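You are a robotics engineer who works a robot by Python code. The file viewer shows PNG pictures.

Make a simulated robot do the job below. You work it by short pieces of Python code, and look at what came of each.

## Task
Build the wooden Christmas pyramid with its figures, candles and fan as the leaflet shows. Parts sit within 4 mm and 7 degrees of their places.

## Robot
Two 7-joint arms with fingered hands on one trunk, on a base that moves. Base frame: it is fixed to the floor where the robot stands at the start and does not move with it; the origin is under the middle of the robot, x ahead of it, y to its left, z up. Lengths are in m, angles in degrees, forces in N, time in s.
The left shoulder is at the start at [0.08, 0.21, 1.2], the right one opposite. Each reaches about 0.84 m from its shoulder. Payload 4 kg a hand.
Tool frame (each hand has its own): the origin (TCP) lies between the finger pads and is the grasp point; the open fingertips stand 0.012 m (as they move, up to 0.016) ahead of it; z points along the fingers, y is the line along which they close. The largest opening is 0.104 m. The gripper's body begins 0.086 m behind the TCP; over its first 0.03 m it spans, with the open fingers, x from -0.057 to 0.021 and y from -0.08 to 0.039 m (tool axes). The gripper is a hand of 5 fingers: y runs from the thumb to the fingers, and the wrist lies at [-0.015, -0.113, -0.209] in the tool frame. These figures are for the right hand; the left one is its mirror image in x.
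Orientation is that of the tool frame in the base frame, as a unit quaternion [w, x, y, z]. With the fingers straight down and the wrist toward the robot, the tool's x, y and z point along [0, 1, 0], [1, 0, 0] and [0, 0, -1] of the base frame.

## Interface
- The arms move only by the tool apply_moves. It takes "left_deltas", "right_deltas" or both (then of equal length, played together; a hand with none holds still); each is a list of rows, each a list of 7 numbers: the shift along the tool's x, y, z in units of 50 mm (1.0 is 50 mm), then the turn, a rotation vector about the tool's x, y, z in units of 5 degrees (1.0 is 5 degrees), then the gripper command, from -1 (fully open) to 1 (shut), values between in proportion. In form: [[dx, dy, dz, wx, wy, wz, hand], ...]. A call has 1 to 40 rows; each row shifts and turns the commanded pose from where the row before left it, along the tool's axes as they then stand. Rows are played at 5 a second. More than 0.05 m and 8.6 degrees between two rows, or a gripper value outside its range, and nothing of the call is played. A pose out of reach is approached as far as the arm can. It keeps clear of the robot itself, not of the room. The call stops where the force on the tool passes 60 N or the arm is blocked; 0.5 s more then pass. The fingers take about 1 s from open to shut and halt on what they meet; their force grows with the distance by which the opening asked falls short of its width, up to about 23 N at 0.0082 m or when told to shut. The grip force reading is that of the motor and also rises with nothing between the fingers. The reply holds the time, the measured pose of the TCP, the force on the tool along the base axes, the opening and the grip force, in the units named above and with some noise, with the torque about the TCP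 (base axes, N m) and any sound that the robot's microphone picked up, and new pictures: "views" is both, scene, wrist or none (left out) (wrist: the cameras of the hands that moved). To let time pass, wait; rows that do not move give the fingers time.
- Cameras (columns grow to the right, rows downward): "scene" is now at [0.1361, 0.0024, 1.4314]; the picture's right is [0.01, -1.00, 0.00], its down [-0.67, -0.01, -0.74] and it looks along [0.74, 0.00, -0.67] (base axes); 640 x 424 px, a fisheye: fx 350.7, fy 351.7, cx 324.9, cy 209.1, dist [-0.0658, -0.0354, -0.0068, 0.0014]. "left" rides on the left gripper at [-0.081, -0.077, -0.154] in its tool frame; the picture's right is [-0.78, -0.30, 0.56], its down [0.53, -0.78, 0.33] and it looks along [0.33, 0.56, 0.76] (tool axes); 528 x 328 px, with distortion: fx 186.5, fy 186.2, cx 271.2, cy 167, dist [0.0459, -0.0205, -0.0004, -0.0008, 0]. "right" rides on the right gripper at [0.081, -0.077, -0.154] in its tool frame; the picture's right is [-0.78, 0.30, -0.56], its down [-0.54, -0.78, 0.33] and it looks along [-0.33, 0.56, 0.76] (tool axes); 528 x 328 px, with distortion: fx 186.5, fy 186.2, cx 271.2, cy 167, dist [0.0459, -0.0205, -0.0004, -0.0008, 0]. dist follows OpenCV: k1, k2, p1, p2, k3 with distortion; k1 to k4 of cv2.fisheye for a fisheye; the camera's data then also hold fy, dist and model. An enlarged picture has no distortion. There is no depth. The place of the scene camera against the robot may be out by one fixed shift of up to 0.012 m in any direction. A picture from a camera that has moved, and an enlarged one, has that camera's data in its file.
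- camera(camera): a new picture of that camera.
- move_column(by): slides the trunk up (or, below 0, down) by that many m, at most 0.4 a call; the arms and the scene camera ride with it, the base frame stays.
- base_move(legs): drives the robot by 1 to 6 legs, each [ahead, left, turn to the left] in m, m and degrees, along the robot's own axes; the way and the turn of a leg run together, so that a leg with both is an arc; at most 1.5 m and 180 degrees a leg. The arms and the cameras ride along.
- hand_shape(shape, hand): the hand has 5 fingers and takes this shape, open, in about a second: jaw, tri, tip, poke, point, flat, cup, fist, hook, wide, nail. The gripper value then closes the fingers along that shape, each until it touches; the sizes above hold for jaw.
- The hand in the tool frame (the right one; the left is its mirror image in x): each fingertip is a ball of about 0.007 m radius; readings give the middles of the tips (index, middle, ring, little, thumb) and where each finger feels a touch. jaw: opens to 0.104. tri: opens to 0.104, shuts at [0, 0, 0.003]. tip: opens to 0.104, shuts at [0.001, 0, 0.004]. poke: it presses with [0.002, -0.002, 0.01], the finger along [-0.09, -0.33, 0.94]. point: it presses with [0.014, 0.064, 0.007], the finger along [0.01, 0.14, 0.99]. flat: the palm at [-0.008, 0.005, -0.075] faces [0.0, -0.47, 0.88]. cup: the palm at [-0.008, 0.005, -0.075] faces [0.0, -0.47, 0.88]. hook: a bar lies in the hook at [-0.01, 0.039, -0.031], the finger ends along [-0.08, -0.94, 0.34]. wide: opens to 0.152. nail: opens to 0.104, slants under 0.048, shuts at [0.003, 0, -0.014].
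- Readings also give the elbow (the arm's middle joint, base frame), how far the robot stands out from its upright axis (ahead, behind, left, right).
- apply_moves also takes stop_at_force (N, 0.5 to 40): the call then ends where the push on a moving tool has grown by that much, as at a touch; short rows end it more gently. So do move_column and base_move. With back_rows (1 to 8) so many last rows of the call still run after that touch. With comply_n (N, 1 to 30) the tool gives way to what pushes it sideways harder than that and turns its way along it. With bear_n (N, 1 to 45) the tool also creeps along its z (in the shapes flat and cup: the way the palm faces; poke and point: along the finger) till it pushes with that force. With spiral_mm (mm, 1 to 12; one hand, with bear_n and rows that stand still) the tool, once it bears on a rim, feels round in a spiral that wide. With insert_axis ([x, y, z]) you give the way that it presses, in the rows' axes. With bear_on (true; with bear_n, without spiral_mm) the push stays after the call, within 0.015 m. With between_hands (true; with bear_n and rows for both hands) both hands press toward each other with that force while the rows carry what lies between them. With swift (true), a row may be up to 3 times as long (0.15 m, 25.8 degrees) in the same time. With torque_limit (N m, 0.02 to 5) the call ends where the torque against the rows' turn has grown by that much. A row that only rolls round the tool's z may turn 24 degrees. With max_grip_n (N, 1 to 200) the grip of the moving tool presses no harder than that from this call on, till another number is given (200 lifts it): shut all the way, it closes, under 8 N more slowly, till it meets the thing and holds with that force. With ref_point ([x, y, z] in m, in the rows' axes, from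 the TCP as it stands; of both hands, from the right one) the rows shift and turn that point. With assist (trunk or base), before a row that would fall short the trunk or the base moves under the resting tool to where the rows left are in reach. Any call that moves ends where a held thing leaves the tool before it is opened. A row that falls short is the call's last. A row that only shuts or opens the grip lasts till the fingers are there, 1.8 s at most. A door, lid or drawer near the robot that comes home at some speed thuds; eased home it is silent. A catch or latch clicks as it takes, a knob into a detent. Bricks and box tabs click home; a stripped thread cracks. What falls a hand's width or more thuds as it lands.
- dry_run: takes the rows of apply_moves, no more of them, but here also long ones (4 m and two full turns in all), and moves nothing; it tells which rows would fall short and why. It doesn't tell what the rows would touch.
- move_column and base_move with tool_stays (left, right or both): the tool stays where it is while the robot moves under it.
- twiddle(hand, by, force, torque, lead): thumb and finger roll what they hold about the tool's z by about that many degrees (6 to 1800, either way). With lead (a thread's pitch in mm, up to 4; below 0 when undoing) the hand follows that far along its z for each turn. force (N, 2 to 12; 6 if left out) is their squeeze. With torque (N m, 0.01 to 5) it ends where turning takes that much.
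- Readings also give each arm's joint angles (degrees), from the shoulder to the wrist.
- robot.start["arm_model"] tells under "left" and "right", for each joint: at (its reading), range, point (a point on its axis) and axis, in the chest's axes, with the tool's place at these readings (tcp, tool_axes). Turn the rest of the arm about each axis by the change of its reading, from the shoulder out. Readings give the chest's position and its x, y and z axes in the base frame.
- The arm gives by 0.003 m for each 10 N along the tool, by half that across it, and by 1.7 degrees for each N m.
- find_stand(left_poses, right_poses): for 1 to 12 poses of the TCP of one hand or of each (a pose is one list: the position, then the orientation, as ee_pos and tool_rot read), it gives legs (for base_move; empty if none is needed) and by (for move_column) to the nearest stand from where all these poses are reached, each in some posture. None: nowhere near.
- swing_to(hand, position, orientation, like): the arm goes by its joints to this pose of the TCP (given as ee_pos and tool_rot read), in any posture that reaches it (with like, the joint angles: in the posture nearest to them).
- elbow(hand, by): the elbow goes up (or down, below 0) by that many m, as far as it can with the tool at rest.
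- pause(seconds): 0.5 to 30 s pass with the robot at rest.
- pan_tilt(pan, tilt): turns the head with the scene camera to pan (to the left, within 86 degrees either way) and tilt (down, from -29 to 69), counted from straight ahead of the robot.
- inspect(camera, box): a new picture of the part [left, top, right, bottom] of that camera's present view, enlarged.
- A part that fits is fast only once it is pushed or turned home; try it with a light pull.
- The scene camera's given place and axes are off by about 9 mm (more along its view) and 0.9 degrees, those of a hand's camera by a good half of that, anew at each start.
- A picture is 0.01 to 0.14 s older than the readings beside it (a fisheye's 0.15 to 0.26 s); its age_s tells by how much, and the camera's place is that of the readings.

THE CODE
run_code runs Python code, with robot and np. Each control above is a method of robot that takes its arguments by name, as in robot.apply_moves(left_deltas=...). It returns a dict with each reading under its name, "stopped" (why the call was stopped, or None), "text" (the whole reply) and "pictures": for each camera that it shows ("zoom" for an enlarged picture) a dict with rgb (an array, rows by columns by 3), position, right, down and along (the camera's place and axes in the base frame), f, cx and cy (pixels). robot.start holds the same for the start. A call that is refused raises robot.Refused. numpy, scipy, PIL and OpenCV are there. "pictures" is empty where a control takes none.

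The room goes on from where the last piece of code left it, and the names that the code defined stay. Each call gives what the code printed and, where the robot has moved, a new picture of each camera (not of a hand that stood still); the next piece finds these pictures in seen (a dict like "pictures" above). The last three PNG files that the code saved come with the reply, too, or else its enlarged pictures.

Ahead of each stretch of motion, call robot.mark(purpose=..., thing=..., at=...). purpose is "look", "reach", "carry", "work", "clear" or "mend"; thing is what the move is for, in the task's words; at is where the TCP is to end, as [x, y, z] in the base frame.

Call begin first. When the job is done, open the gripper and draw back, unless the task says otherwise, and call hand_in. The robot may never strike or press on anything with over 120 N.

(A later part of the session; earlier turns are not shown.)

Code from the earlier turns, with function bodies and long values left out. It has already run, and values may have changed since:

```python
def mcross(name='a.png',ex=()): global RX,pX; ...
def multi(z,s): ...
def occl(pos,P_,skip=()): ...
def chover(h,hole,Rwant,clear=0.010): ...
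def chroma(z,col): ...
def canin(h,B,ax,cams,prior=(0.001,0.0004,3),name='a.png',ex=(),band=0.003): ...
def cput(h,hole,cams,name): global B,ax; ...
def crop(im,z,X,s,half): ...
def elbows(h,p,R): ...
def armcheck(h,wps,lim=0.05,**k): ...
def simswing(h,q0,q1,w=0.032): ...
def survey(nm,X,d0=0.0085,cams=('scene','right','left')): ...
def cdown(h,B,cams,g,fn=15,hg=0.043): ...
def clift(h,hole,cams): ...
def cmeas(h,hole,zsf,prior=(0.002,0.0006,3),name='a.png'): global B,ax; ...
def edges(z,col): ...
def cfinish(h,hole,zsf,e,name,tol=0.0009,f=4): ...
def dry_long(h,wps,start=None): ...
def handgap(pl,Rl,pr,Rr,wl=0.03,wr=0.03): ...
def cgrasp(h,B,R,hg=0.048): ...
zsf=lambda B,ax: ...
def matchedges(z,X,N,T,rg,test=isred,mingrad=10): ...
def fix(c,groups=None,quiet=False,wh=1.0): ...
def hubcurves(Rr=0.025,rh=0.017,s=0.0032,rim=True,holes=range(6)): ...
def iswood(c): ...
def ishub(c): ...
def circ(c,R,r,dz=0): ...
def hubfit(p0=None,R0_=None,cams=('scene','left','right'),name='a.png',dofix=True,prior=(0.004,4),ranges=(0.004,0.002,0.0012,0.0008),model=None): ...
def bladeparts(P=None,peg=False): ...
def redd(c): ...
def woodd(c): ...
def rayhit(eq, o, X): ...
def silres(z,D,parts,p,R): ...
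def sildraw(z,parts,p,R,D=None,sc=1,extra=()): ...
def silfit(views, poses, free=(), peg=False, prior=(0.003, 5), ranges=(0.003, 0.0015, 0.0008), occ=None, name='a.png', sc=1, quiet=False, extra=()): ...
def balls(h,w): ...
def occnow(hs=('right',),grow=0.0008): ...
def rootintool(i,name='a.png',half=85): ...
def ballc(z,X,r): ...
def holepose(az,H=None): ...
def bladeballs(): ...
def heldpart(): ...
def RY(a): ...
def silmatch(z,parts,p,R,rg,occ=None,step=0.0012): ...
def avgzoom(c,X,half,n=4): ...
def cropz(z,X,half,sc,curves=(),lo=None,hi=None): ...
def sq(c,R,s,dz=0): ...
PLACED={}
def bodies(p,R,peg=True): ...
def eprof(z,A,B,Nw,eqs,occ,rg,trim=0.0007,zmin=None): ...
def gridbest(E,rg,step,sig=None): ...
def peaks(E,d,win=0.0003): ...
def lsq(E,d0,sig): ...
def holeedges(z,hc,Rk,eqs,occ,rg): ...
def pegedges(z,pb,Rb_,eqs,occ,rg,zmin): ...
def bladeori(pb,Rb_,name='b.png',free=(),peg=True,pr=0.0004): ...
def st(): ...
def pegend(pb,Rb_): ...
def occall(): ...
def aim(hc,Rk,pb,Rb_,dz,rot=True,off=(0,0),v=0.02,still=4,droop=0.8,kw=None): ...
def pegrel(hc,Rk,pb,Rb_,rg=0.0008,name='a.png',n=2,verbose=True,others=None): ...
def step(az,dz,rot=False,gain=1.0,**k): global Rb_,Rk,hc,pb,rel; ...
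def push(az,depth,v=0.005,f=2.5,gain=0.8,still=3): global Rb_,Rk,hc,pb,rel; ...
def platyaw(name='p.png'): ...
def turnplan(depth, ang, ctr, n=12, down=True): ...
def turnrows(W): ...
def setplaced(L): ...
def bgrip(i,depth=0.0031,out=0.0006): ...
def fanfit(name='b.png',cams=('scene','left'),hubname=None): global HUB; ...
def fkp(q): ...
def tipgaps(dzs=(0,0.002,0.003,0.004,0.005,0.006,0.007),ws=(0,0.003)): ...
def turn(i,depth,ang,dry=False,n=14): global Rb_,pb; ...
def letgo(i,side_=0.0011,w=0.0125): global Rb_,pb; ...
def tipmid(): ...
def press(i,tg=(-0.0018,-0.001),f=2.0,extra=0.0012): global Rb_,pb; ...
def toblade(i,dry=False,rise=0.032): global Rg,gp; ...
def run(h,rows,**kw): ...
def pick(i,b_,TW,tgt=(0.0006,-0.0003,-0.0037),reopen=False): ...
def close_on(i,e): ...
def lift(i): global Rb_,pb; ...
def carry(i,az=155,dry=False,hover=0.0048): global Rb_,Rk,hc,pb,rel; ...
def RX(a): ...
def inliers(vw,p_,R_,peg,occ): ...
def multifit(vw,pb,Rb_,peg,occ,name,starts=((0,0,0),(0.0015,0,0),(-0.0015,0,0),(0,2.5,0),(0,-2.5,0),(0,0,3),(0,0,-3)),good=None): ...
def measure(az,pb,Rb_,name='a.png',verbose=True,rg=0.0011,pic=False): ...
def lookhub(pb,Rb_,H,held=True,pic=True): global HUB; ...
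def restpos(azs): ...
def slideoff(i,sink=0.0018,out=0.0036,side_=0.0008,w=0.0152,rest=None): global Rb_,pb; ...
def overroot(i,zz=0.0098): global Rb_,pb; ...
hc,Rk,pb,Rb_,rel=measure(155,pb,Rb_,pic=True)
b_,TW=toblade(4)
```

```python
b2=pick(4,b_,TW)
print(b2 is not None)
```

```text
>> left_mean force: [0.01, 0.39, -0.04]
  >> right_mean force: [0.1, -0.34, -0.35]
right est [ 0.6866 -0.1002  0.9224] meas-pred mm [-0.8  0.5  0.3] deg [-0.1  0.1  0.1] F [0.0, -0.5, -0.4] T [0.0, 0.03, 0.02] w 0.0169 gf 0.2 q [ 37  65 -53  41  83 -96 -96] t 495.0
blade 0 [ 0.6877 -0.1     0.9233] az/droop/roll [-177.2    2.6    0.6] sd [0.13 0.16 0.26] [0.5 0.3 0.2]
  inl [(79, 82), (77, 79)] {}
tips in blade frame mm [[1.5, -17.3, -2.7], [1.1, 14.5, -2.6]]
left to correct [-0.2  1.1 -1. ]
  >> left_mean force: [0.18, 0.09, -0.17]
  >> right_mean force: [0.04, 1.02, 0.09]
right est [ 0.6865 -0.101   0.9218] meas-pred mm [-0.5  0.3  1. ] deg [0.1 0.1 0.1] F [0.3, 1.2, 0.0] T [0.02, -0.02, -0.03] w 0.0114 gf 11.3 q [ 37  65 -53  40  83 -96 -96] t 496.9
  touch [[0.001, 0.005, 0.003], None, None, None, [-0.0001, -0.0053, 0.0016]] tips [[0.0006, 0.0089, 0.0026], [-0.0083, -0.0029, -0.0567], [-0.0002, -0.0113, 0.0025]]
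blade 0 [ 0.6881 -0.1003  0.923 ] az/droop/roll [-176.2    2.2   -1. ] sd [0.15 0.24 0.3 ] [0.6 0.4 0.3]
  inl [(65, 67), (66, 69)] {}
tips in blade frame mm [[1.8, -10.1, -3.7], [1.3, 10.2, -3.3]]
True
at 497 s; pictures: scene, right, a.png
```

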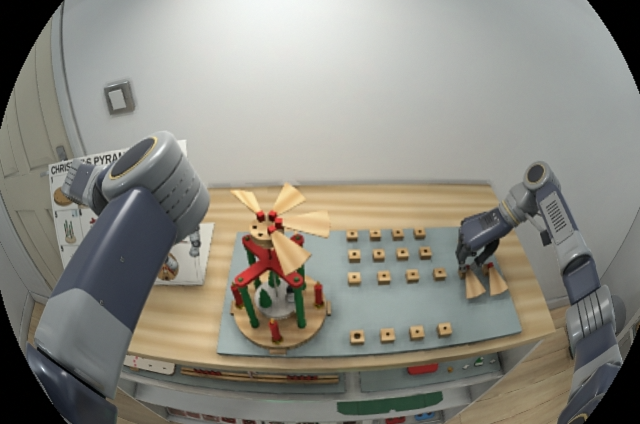

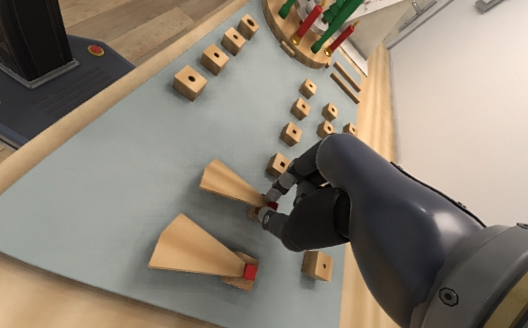

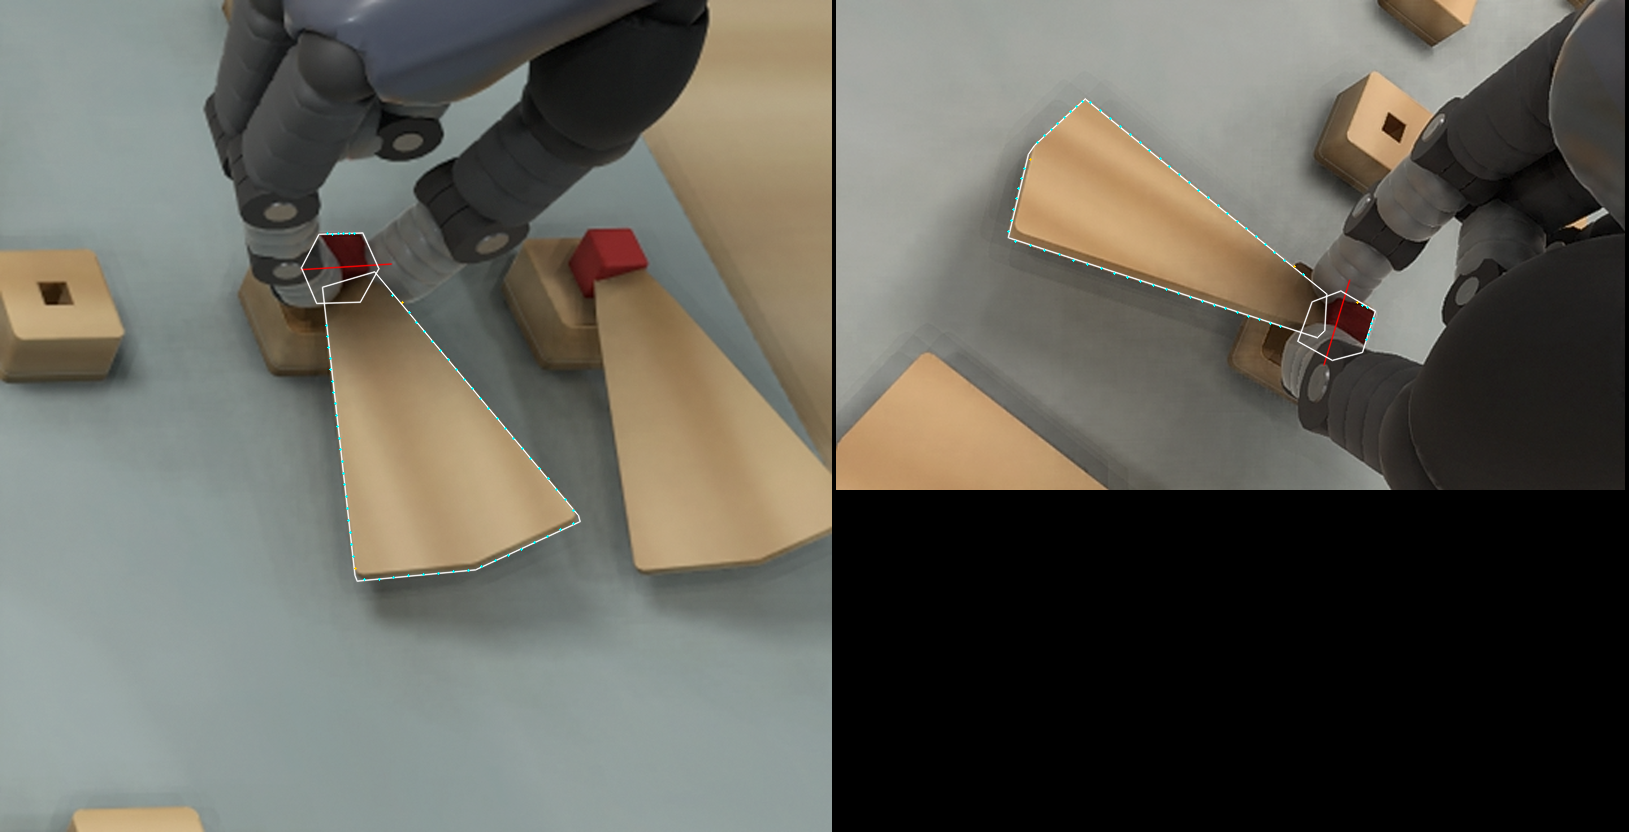

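```python
r=lift(4)
print(r is not None and r['right_touch'])
print(carry(4,dry=True,hover=0.0052))
```

```text
>> left_mean force: [-0.06, 0.11, 0.09]
  >> right_mean force: [0.03, -0.48, -0.12]
right est [ 0.6865 -0.1011  0.9665] meas-pred mm [ 0.1 -0.3 -0.6] deg [-0.  0.  0.] F [0.2, -0.9, 0.5] T [-0.01, 0.01, -0.01] w 0.0114 gf 11.8 q [  38   68  -51   44   84 -100  -92] t 498.6
  touch [[0.0006, 0.0051, 0.003], None, None, None, [0.0002, -0.0049, 0.0026]] tips [[0.0006, 0.0089, 0.0026], [-0.0078, -0.0012, -0.0577], [-0.0002, -0.0113, 0.0025]]
right fix holes 6 res 0.19 edges None corr [ 0.1 -0.9  0.6] [ 0.05  0.06 -0.11]
blade 0 [ 0.6879 -0.1016  0.9679] az/droop/roll [-175.5    3.1   -0.4] sd [0.15 0.23 0.33] [0.6 0.4 0.3]
  inl [(64, 67), (69, 71)] {}
tips in blade frame [[1.6, -10.5, -4.1], [1.3, 9.7, -3.9]]
[[0.0006, 0.0051, 0.003], None, None, None, [0.0002, -0.0049, 0.0026]]
  clear mm (row,ball): {'hub': (5, 18, 45), 'fan3r': (6, 18, 16), 'fan3l': (10, 18, 16), 'fan3m': (10, 18, 16), 'fan3h': (11, 18, 16), 'fan2r': (19, 18, 16), 'fan0r': (19, 18, 0)} q end [  6.  78. -55.  82.  74. -82.   5.]
every row is in reach
None
at 499 s; pictures: scene, right, a.png
```

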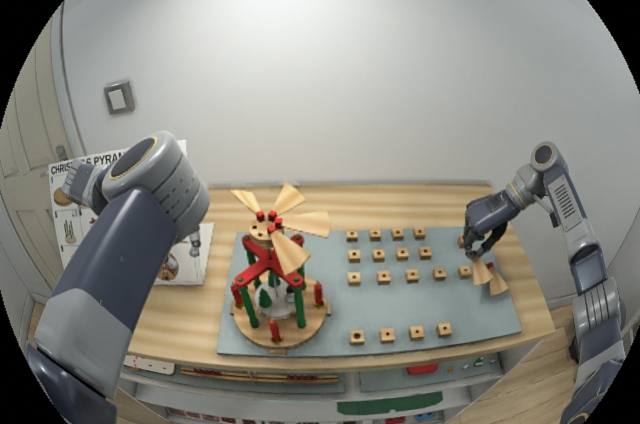

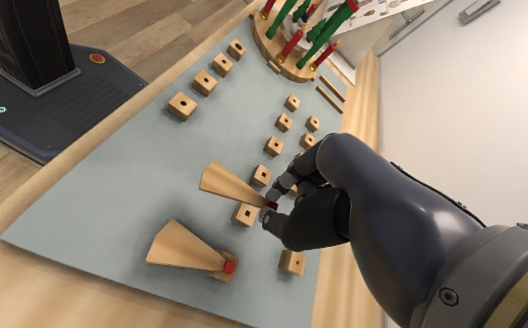

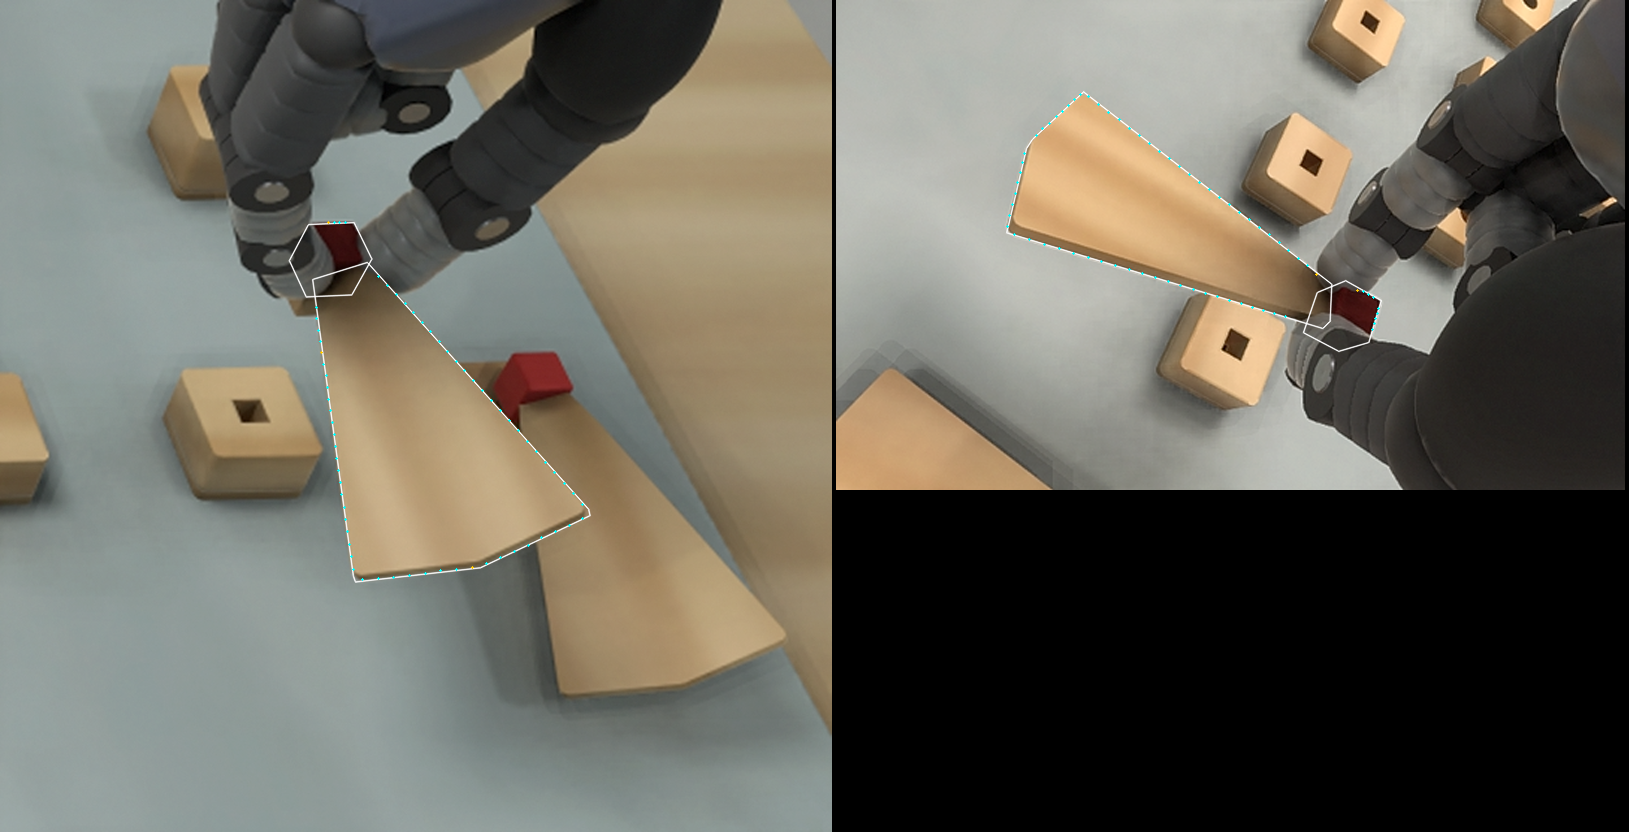

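```python
r=carry(4,hover=0.0052)
```

```text
clear mm (row,ball): {'hub': (5, 18, 45), 'fan3r': (6, 18, 16), 'fan3l': (10, 18, 16), 'fan3m': (10, 18, 16), 'fan3h': (11, 18, 16), 'fan2r': (19, 18, 16), 'fan0r': (19, 18, 0)} q end [  6.  78. -55.  82.  74. -82.   5.]
every row is in reach
  >> left_mean force: [0.04, 0.03, 0.0]
  >> right_mean force: [-0.14, -0.09, -0.03]
right est [0.5916 0.2868 1.1406] meas-pred mm [-0.7  0.7 -1.4] deg [ 0.3 -0.2  0. ] F [-0.9, 0.4, 0.0] T [0.0, 0.0, 0.03] w 0.012 gf 12.5 q [  8  79 -56  84  75 -82   6] t 503.9
  touch [[0.0009, 0.0048, 0.0024], None, None, None, [-0.0005, -0.0055, 0.0019]] tips [[0.0006, 0.0089, 0.0026], [-0.0078, -0.0012, -0.0577], [-0.0002, -0.0113, 0.0025]]
None
face p [0.6073 0.2789 1.1144] tilt [ 1.5 -3.4] yaw -84.4 sd [0.4  0.52 0.35] [0.76 1.22 1.52] inl [(0, 0), (34, 35), (4, 5)]
blade 0 [0.5933 0.2861 1.1427] az/droop/roll [155.6  -2.   -2.4] sd [0.11 0.22 0.13] [0.4 0.2 0.3]
  inl [(31, 61), (87, 98), (68, 70), (49, 54)] {}
  hole [ 0.15  0.1  -0.  ] s+x:-0.07 s-y:0.08 s-x:0.14 s+y:-0.02 l+x:0.10 l-y:0.02 l-x:-0.06 l+y:0.01 r+x:0.04 r-y:-0.11
  peg  [0.26 0.76 0.04] sb13:-0.10 sb23:-0.02 sv22:-0.22 lv33:0.18 lb23:0.05 lb02:0.06 lv00:0.04 rb23:-0.11
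peg end in hole frame mm [-0.02 -2.68  4.88] sd [0.08 0.1  0.07] yaw/droop/roll [-0.1  0.7  0.1]
at 504 s; pictures: scene, right, c.png, b.png, a.png
```

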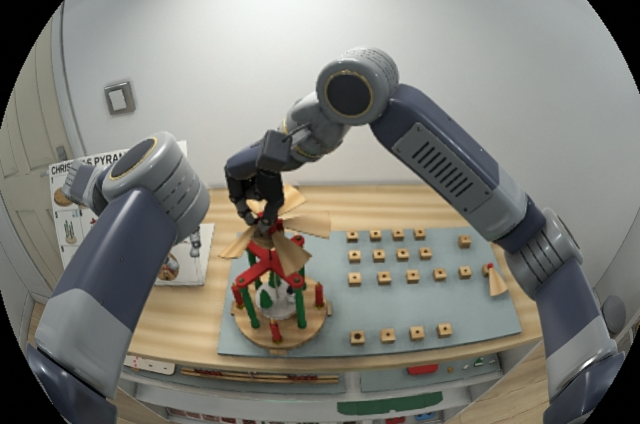

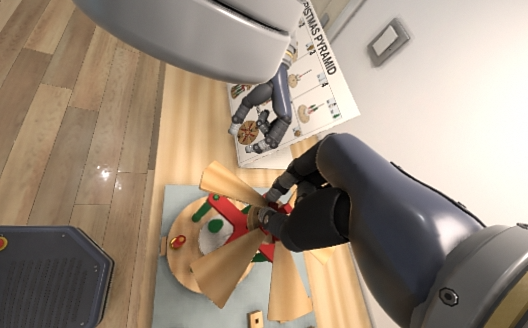

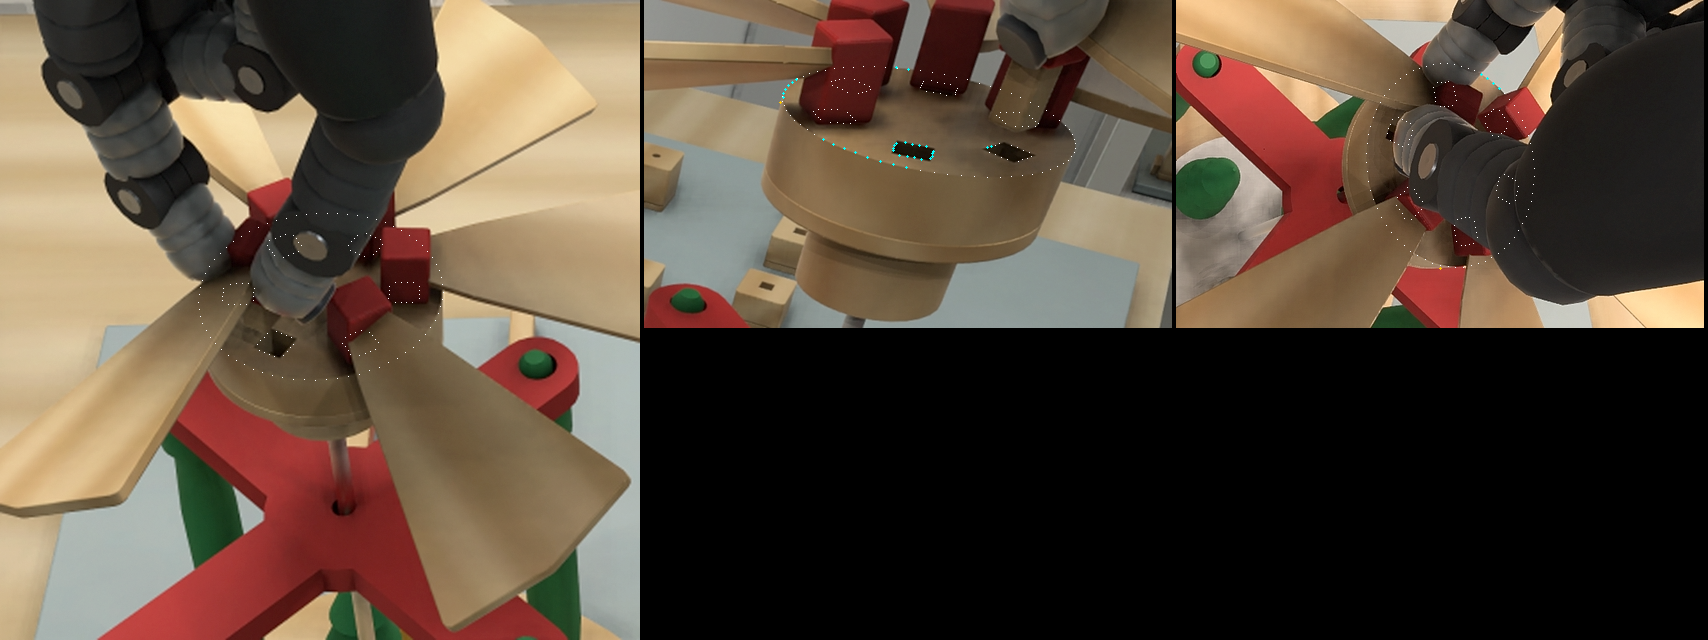

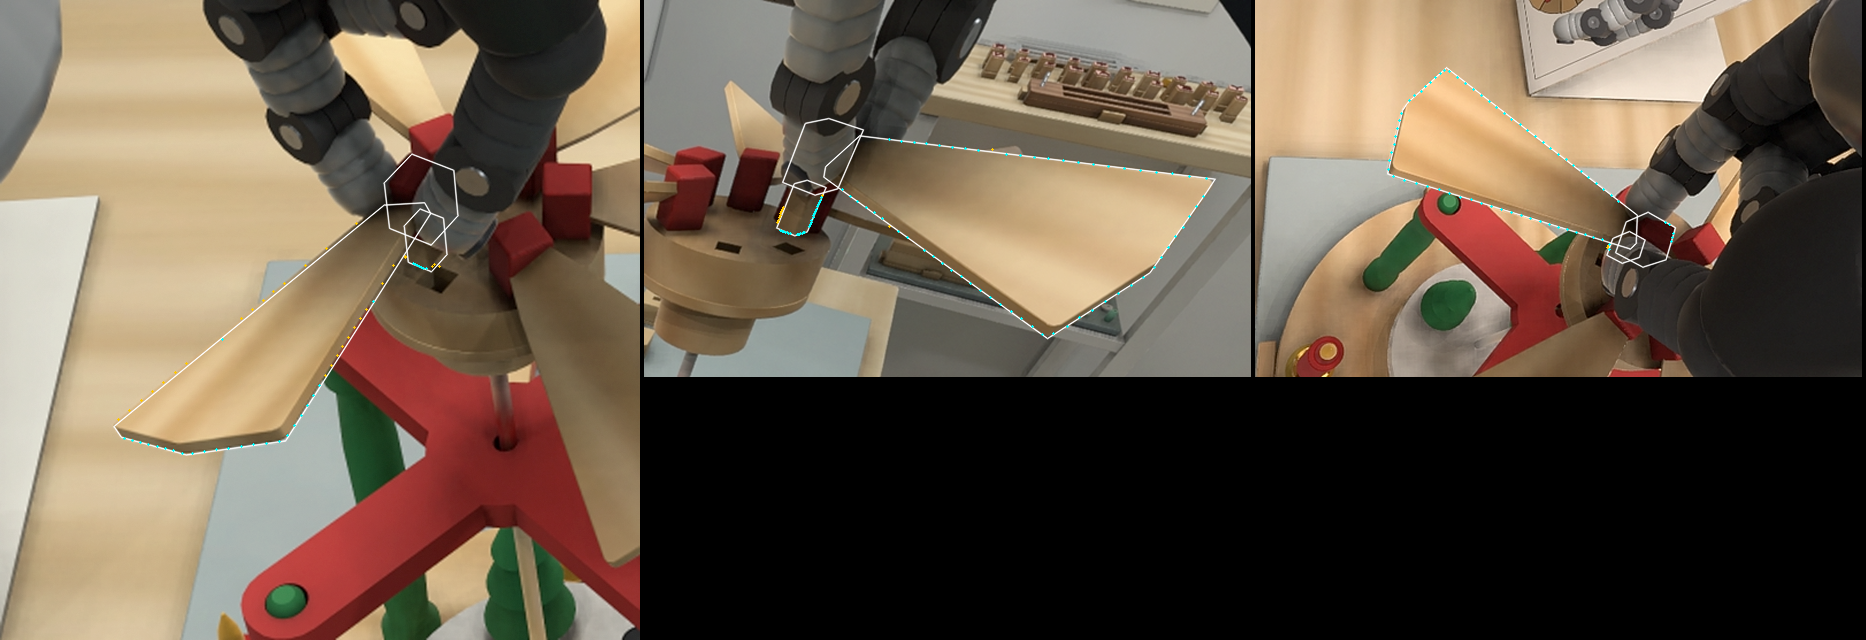

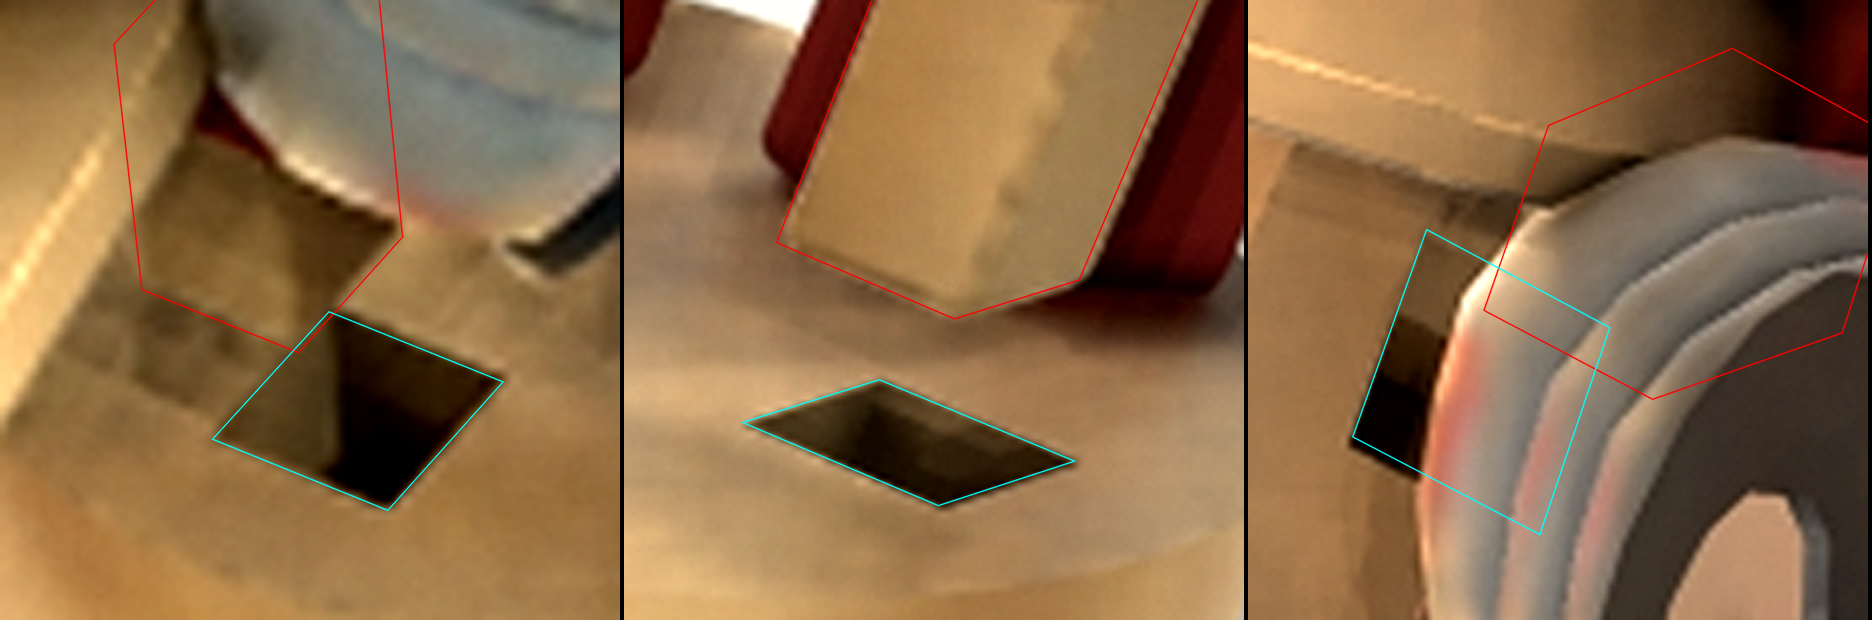

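```python
r=step(155,0.0013,still=3,gain=0.92)
```

```text
>> left_mean force: [-0.35, 0.09, 0.12]
  >> right_mean force: [0.06, -0.2, -0.06]
right est [0.5904 0.2847 1.1371] meas-pred mm [-0.  -0.3  0.6] deg [ 0.1 -0.1  0.1] F [-0.7, -0.2, -0.3] T [-0.01, 0.01, 0.03] w 0.0121 gf 11.7 q [  8  78 -56  84  75 -81   6] t 505.2
  touch [[0.0004, 0.0042, 0.0034], None, None, None, [0.0002, -0.0056, 0.0019]] tips [[0.0006, 0.0089, 0.0026], [-0.0078, -0.0012, -0.0577], [-0.0002, -0.0113, 0.0025]]
face p [0.6072 0.279  1.1145] tilt [ 1.5 -3.4] yaw -84.5 sd [0.39 0.47 0.36] [0.79 1.45 1.55] inl [(1, 2), (32, 33), (4, 7)]
blade 0 [0.5925 0.2836 1.139 ] az/droop/roll [155.8  -2.1  -2. ] sd [0.11 0.2  0.13] [0.4 0.2 0.3]
  inl [(75, 75), (87, 99), (69, 74), (48, 54)] {}
peg end in hole frame mm [-0.82  1.09  1.13] sd [0.09 0.14 0.08] yaw/droop/roll [0.2 0.7 0.5]
cmd [-1.12 -2.02 -3.68] peg [-1.   -3.53 -3.9 ] hand [-1.   -2.98 -3.14] tips changed False
at 505 s; pictures: scene, right, a.png
```

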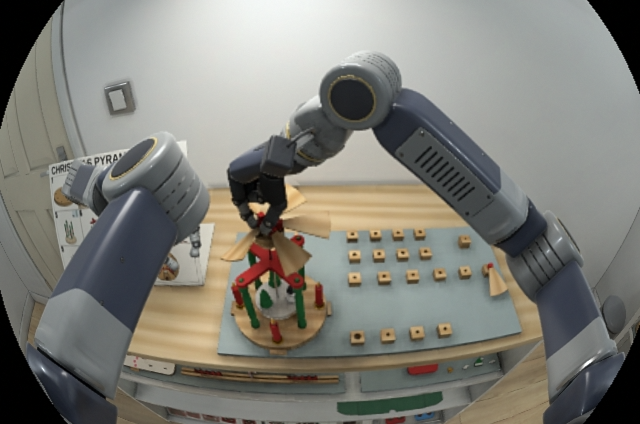

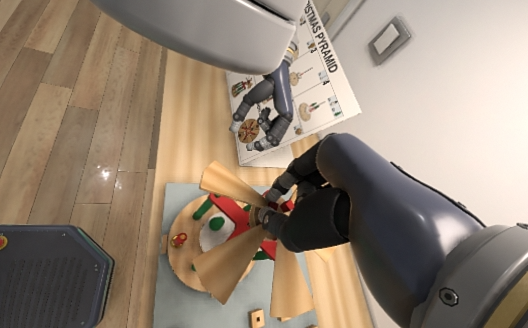

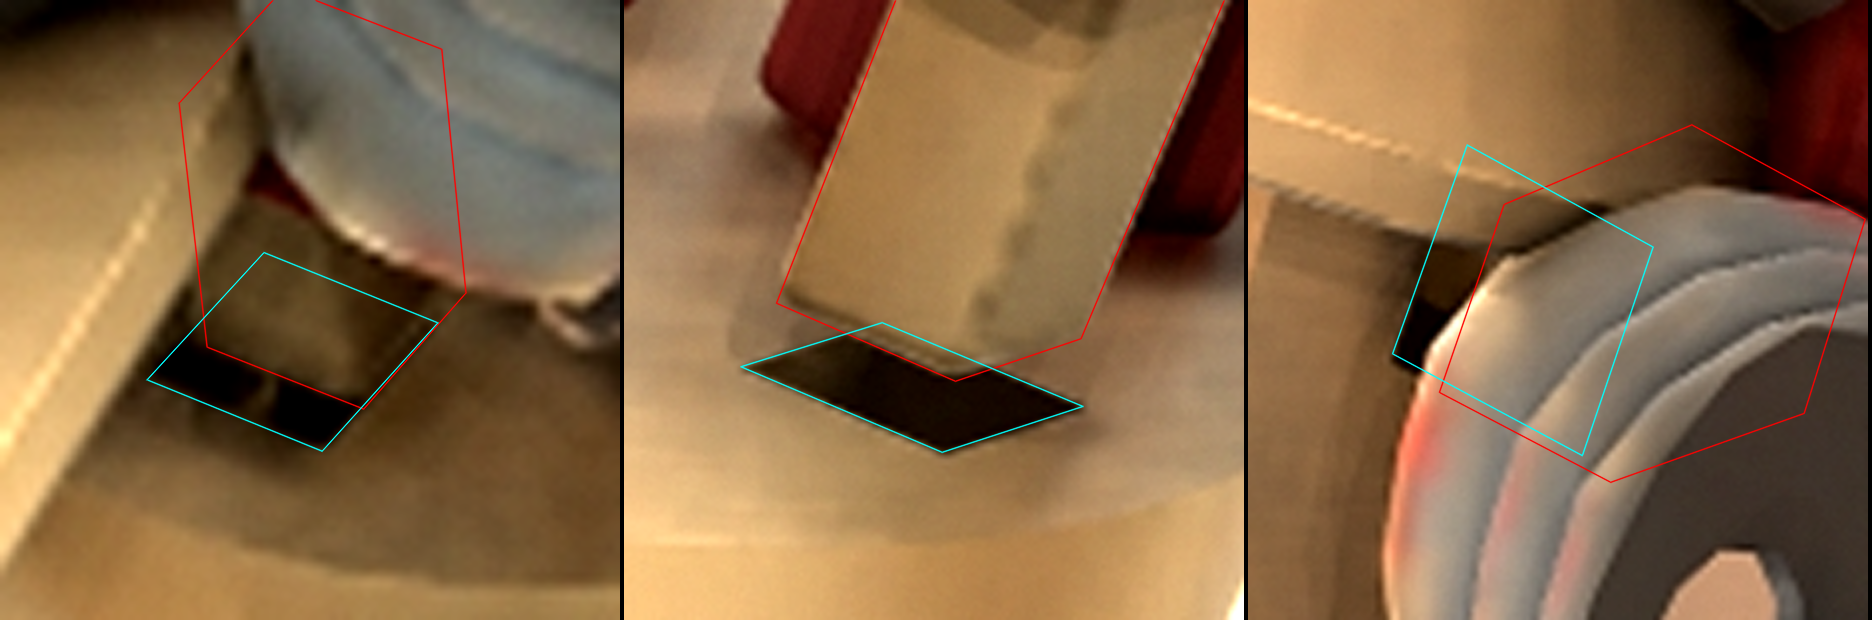

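```python
r=step(155,0.0008,still=3,gain=0.75)
```

```text
>> left_mean force: [0.01, -0.14, 0.03]
  >> right_mean force: [-0.04, 0.11, -0.2]
right est [0.5904 0.2858 1.1371] meas-pred mm [0.5 0.1 0.5] deg [0.  0.  0.1] F [-0.2, 0.4, -0.7] T [-0.01, 0.0, -0.01] w 0.0121 gf 12.0 q [  8  78 -56  84  74 -81   6] t 506.3
  touch [[0.0012, 0.0055, 0.0029], None, None, None, [0.0004, -0.0043, 0.0021]] tips [[0.0006, 0.0089, 0.0026], [-0.0078, -0.0012, -0.0577], [-0.0002, -0.0113, 0.0025]]
face p [0.6072 0.2792 1.1146] tilt [ 1.5 -3.5] yaw -84.3 sd [0.41 0.48 0.34] [0.8  1.55 1.51] inl [(0, 1), (29, 31), (5, 9)]
blade 0 [0.5929 0.2844 1.1384] az/droop/roll [155.8  -2.1  -2.2] sd [0.11 0.18 0.12] [0.3 0.2 0.2]
  inl [(69, 75), (92, 101), (65, 72), (54, 57)] {}
peg end in hole frame mm [-0.86  0.12  0.67] sd [0.09 0.1  0.07] yaw/droop/roll [0.  0.6 0.4]
cmd [-0.23  1.02 -0.26] peg [ 0.5   0.93 -0.43] hand [ 0.45  0.63 -0.03] tips changed False
at 506 s; pictures: scene, a.png
```

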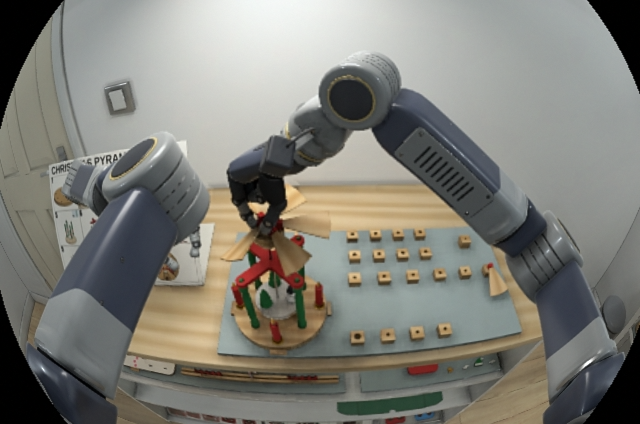

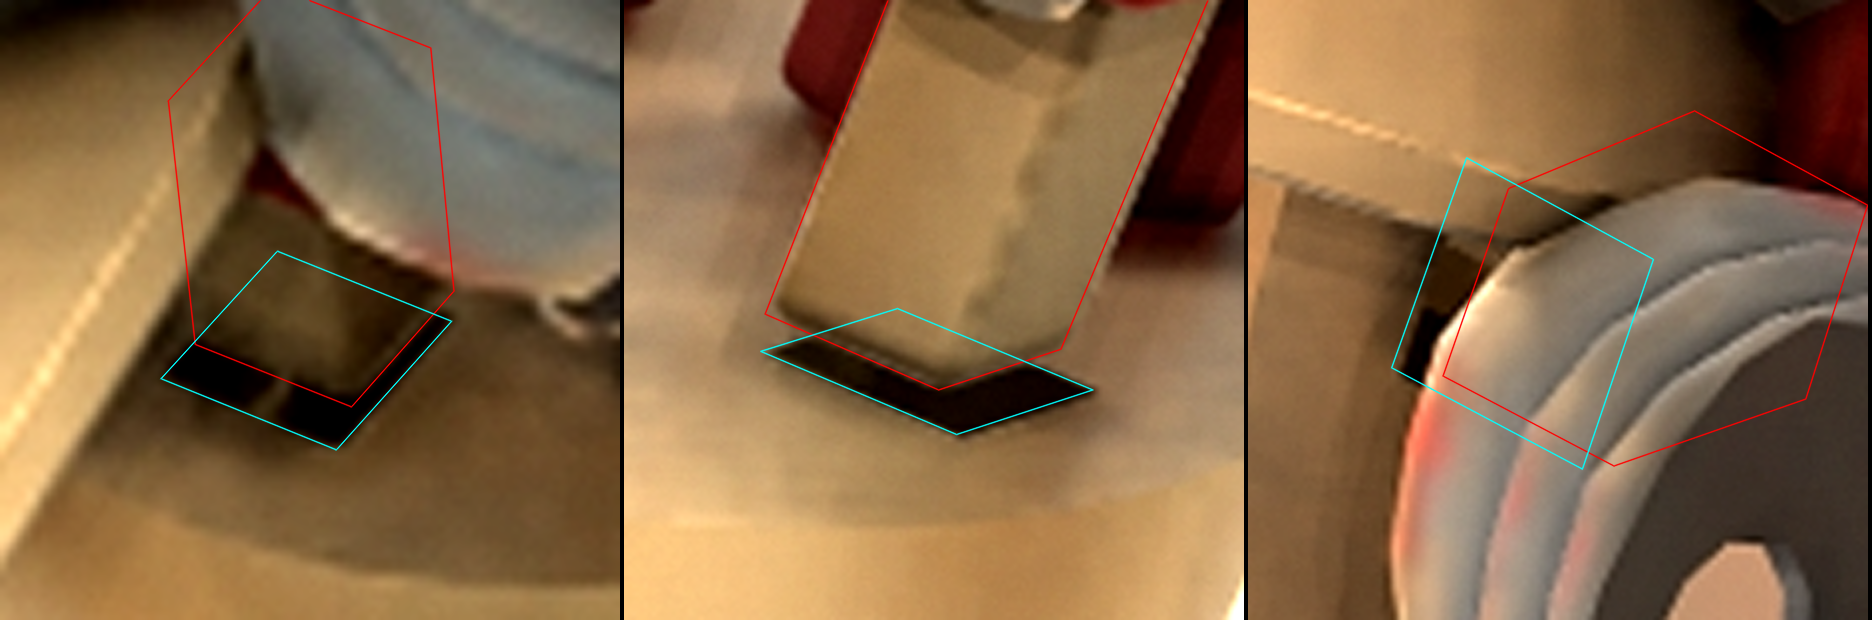

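```python
r=step(155,0.0002,still=3,gain=0.95)
```

```text
>> left_mean force: [-0.3, -0.01, 0.04]
  >> right_mean force: [-0.04, 0.08, -0.06]
right est [0.5899 0.2859 1.1364] meas-pred mm [ 0.4 -0.9 -0.7] deg [ 0.  -0.1 -0.1] F [-0.2, 0.0, -0.3] T [0.01, -0.04, -0.01] w 0.0121 gf 12.3 q [  8  78 -56  84  74 -81   6] t 507.4
  touch [[0.0014, 0.005, 0.003], None, None, None, [0.0004, -0.0044, 0.002]] tips [[0.0006, 0.0089, 0.0026], [-0.0078, -0.0012, -0.0577], [-0.0002, -0.0113, 0.0025]]
face p [0.6072 0.279  1.1145] tilt [ 1.5 -3.3] yaw -84.5 sd [0.37 0.48 0.35] [0.79 1.4  1.47] inl [(2, 2), (31, 32), (6, 8)]
blade 0 [0.5915 0.2845 1.138 ] az/droop/roll [155.7  -2.1  -2.1] sd [0.11 0.22 0.17] [0.4 0.2 0.3]
  inl [(62, 65), (78, 83), (57, 68), (40, 41)] {}
peg end in hole frame mm [0.39 0.63 0.2 ] sd [0.16 0.19 0.1 ] yaw/droop/roll [0.2 0.6 0.3]
cmd [-0.71  0.47 -0.42] peg [-1.53  0.14 -0.41] hand [-1.27  0.45 -1.45] tips changed False
at 507 s; pictures: scene, a.png
```

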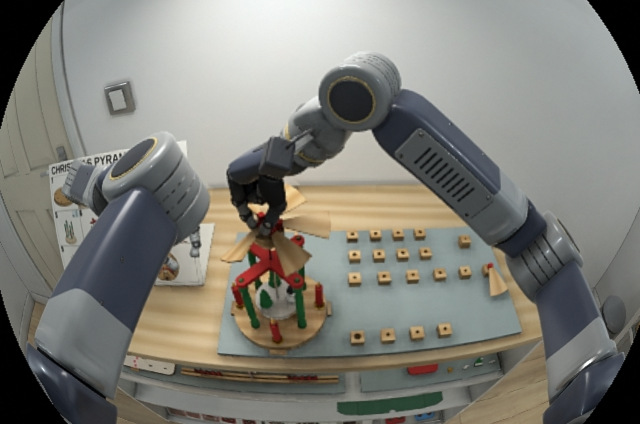

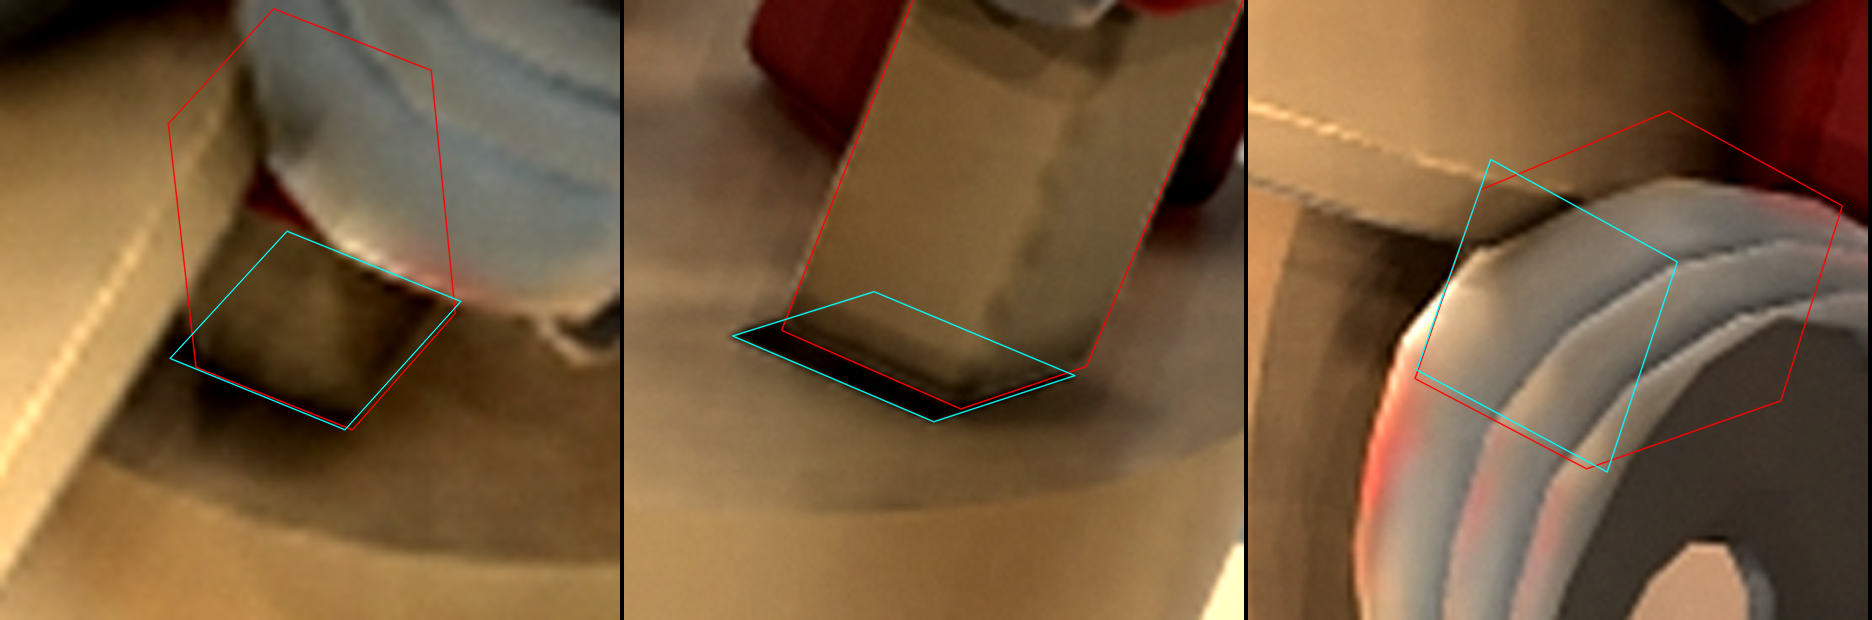

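```python
r=push(155,0.002,v=0.006,gain=0.7)
```

```text
>> left_mean force: [-0.5, -0.29, -0.14]
  >> right_mean force: [-0.05, 0.22, -0.1]
right est [0.5904 0.2857 1.1347] meas-pred mm [ 0.4 -1.3  1.1] deg [0. 0. 0.] F [0.7, 0.7, 1.3] T [0.0, 0.0, 0.02] w 0.0121 gf 11.8 q [  8  78 -56  84  74 -81   6] t 508.8
  touch [[0.0008, 0.0047, 0.0036], None, None, None, [0.0003, -0.0048, 0.0013]] tips [[0.0006, 0.0089, 0.0026], [-0.0078, -0.0012, -0.0577], [-0.0002, -0.0113, 0.0025]]
None
face p [0.6071 0.2791 1.1146] tilt [ 1.8 -3.3] yaw -84.2 sd [0.39 0.42 0.3 ] [0.74 1.49 1.5 ] inl [(2, 3), (30, 31), (5, 6)]
blade 0 [0.592  0.2845 1.1363] az/droop/roll [155.6  -2.   -2.1] sd [0.12 0.21 0.18] [0.3 0.2 0.3]
  inl [(60, 62), (78, 80), (62, 70), (34, 38)] {}
peg end in hole frame mm [-0.34  0.58 -1.54] sd [0.17 0.3  0.41] yaw/droop/roll [-0.2  1.   0.2]
cmd [ 0.37  0.42 -2.19] peg [ 0.57 -0.19 -1.7 ] hand [ 0.3  -0.35 -0.61]
at 509 s; pictures: scene, c.png, b.png, a.png
```

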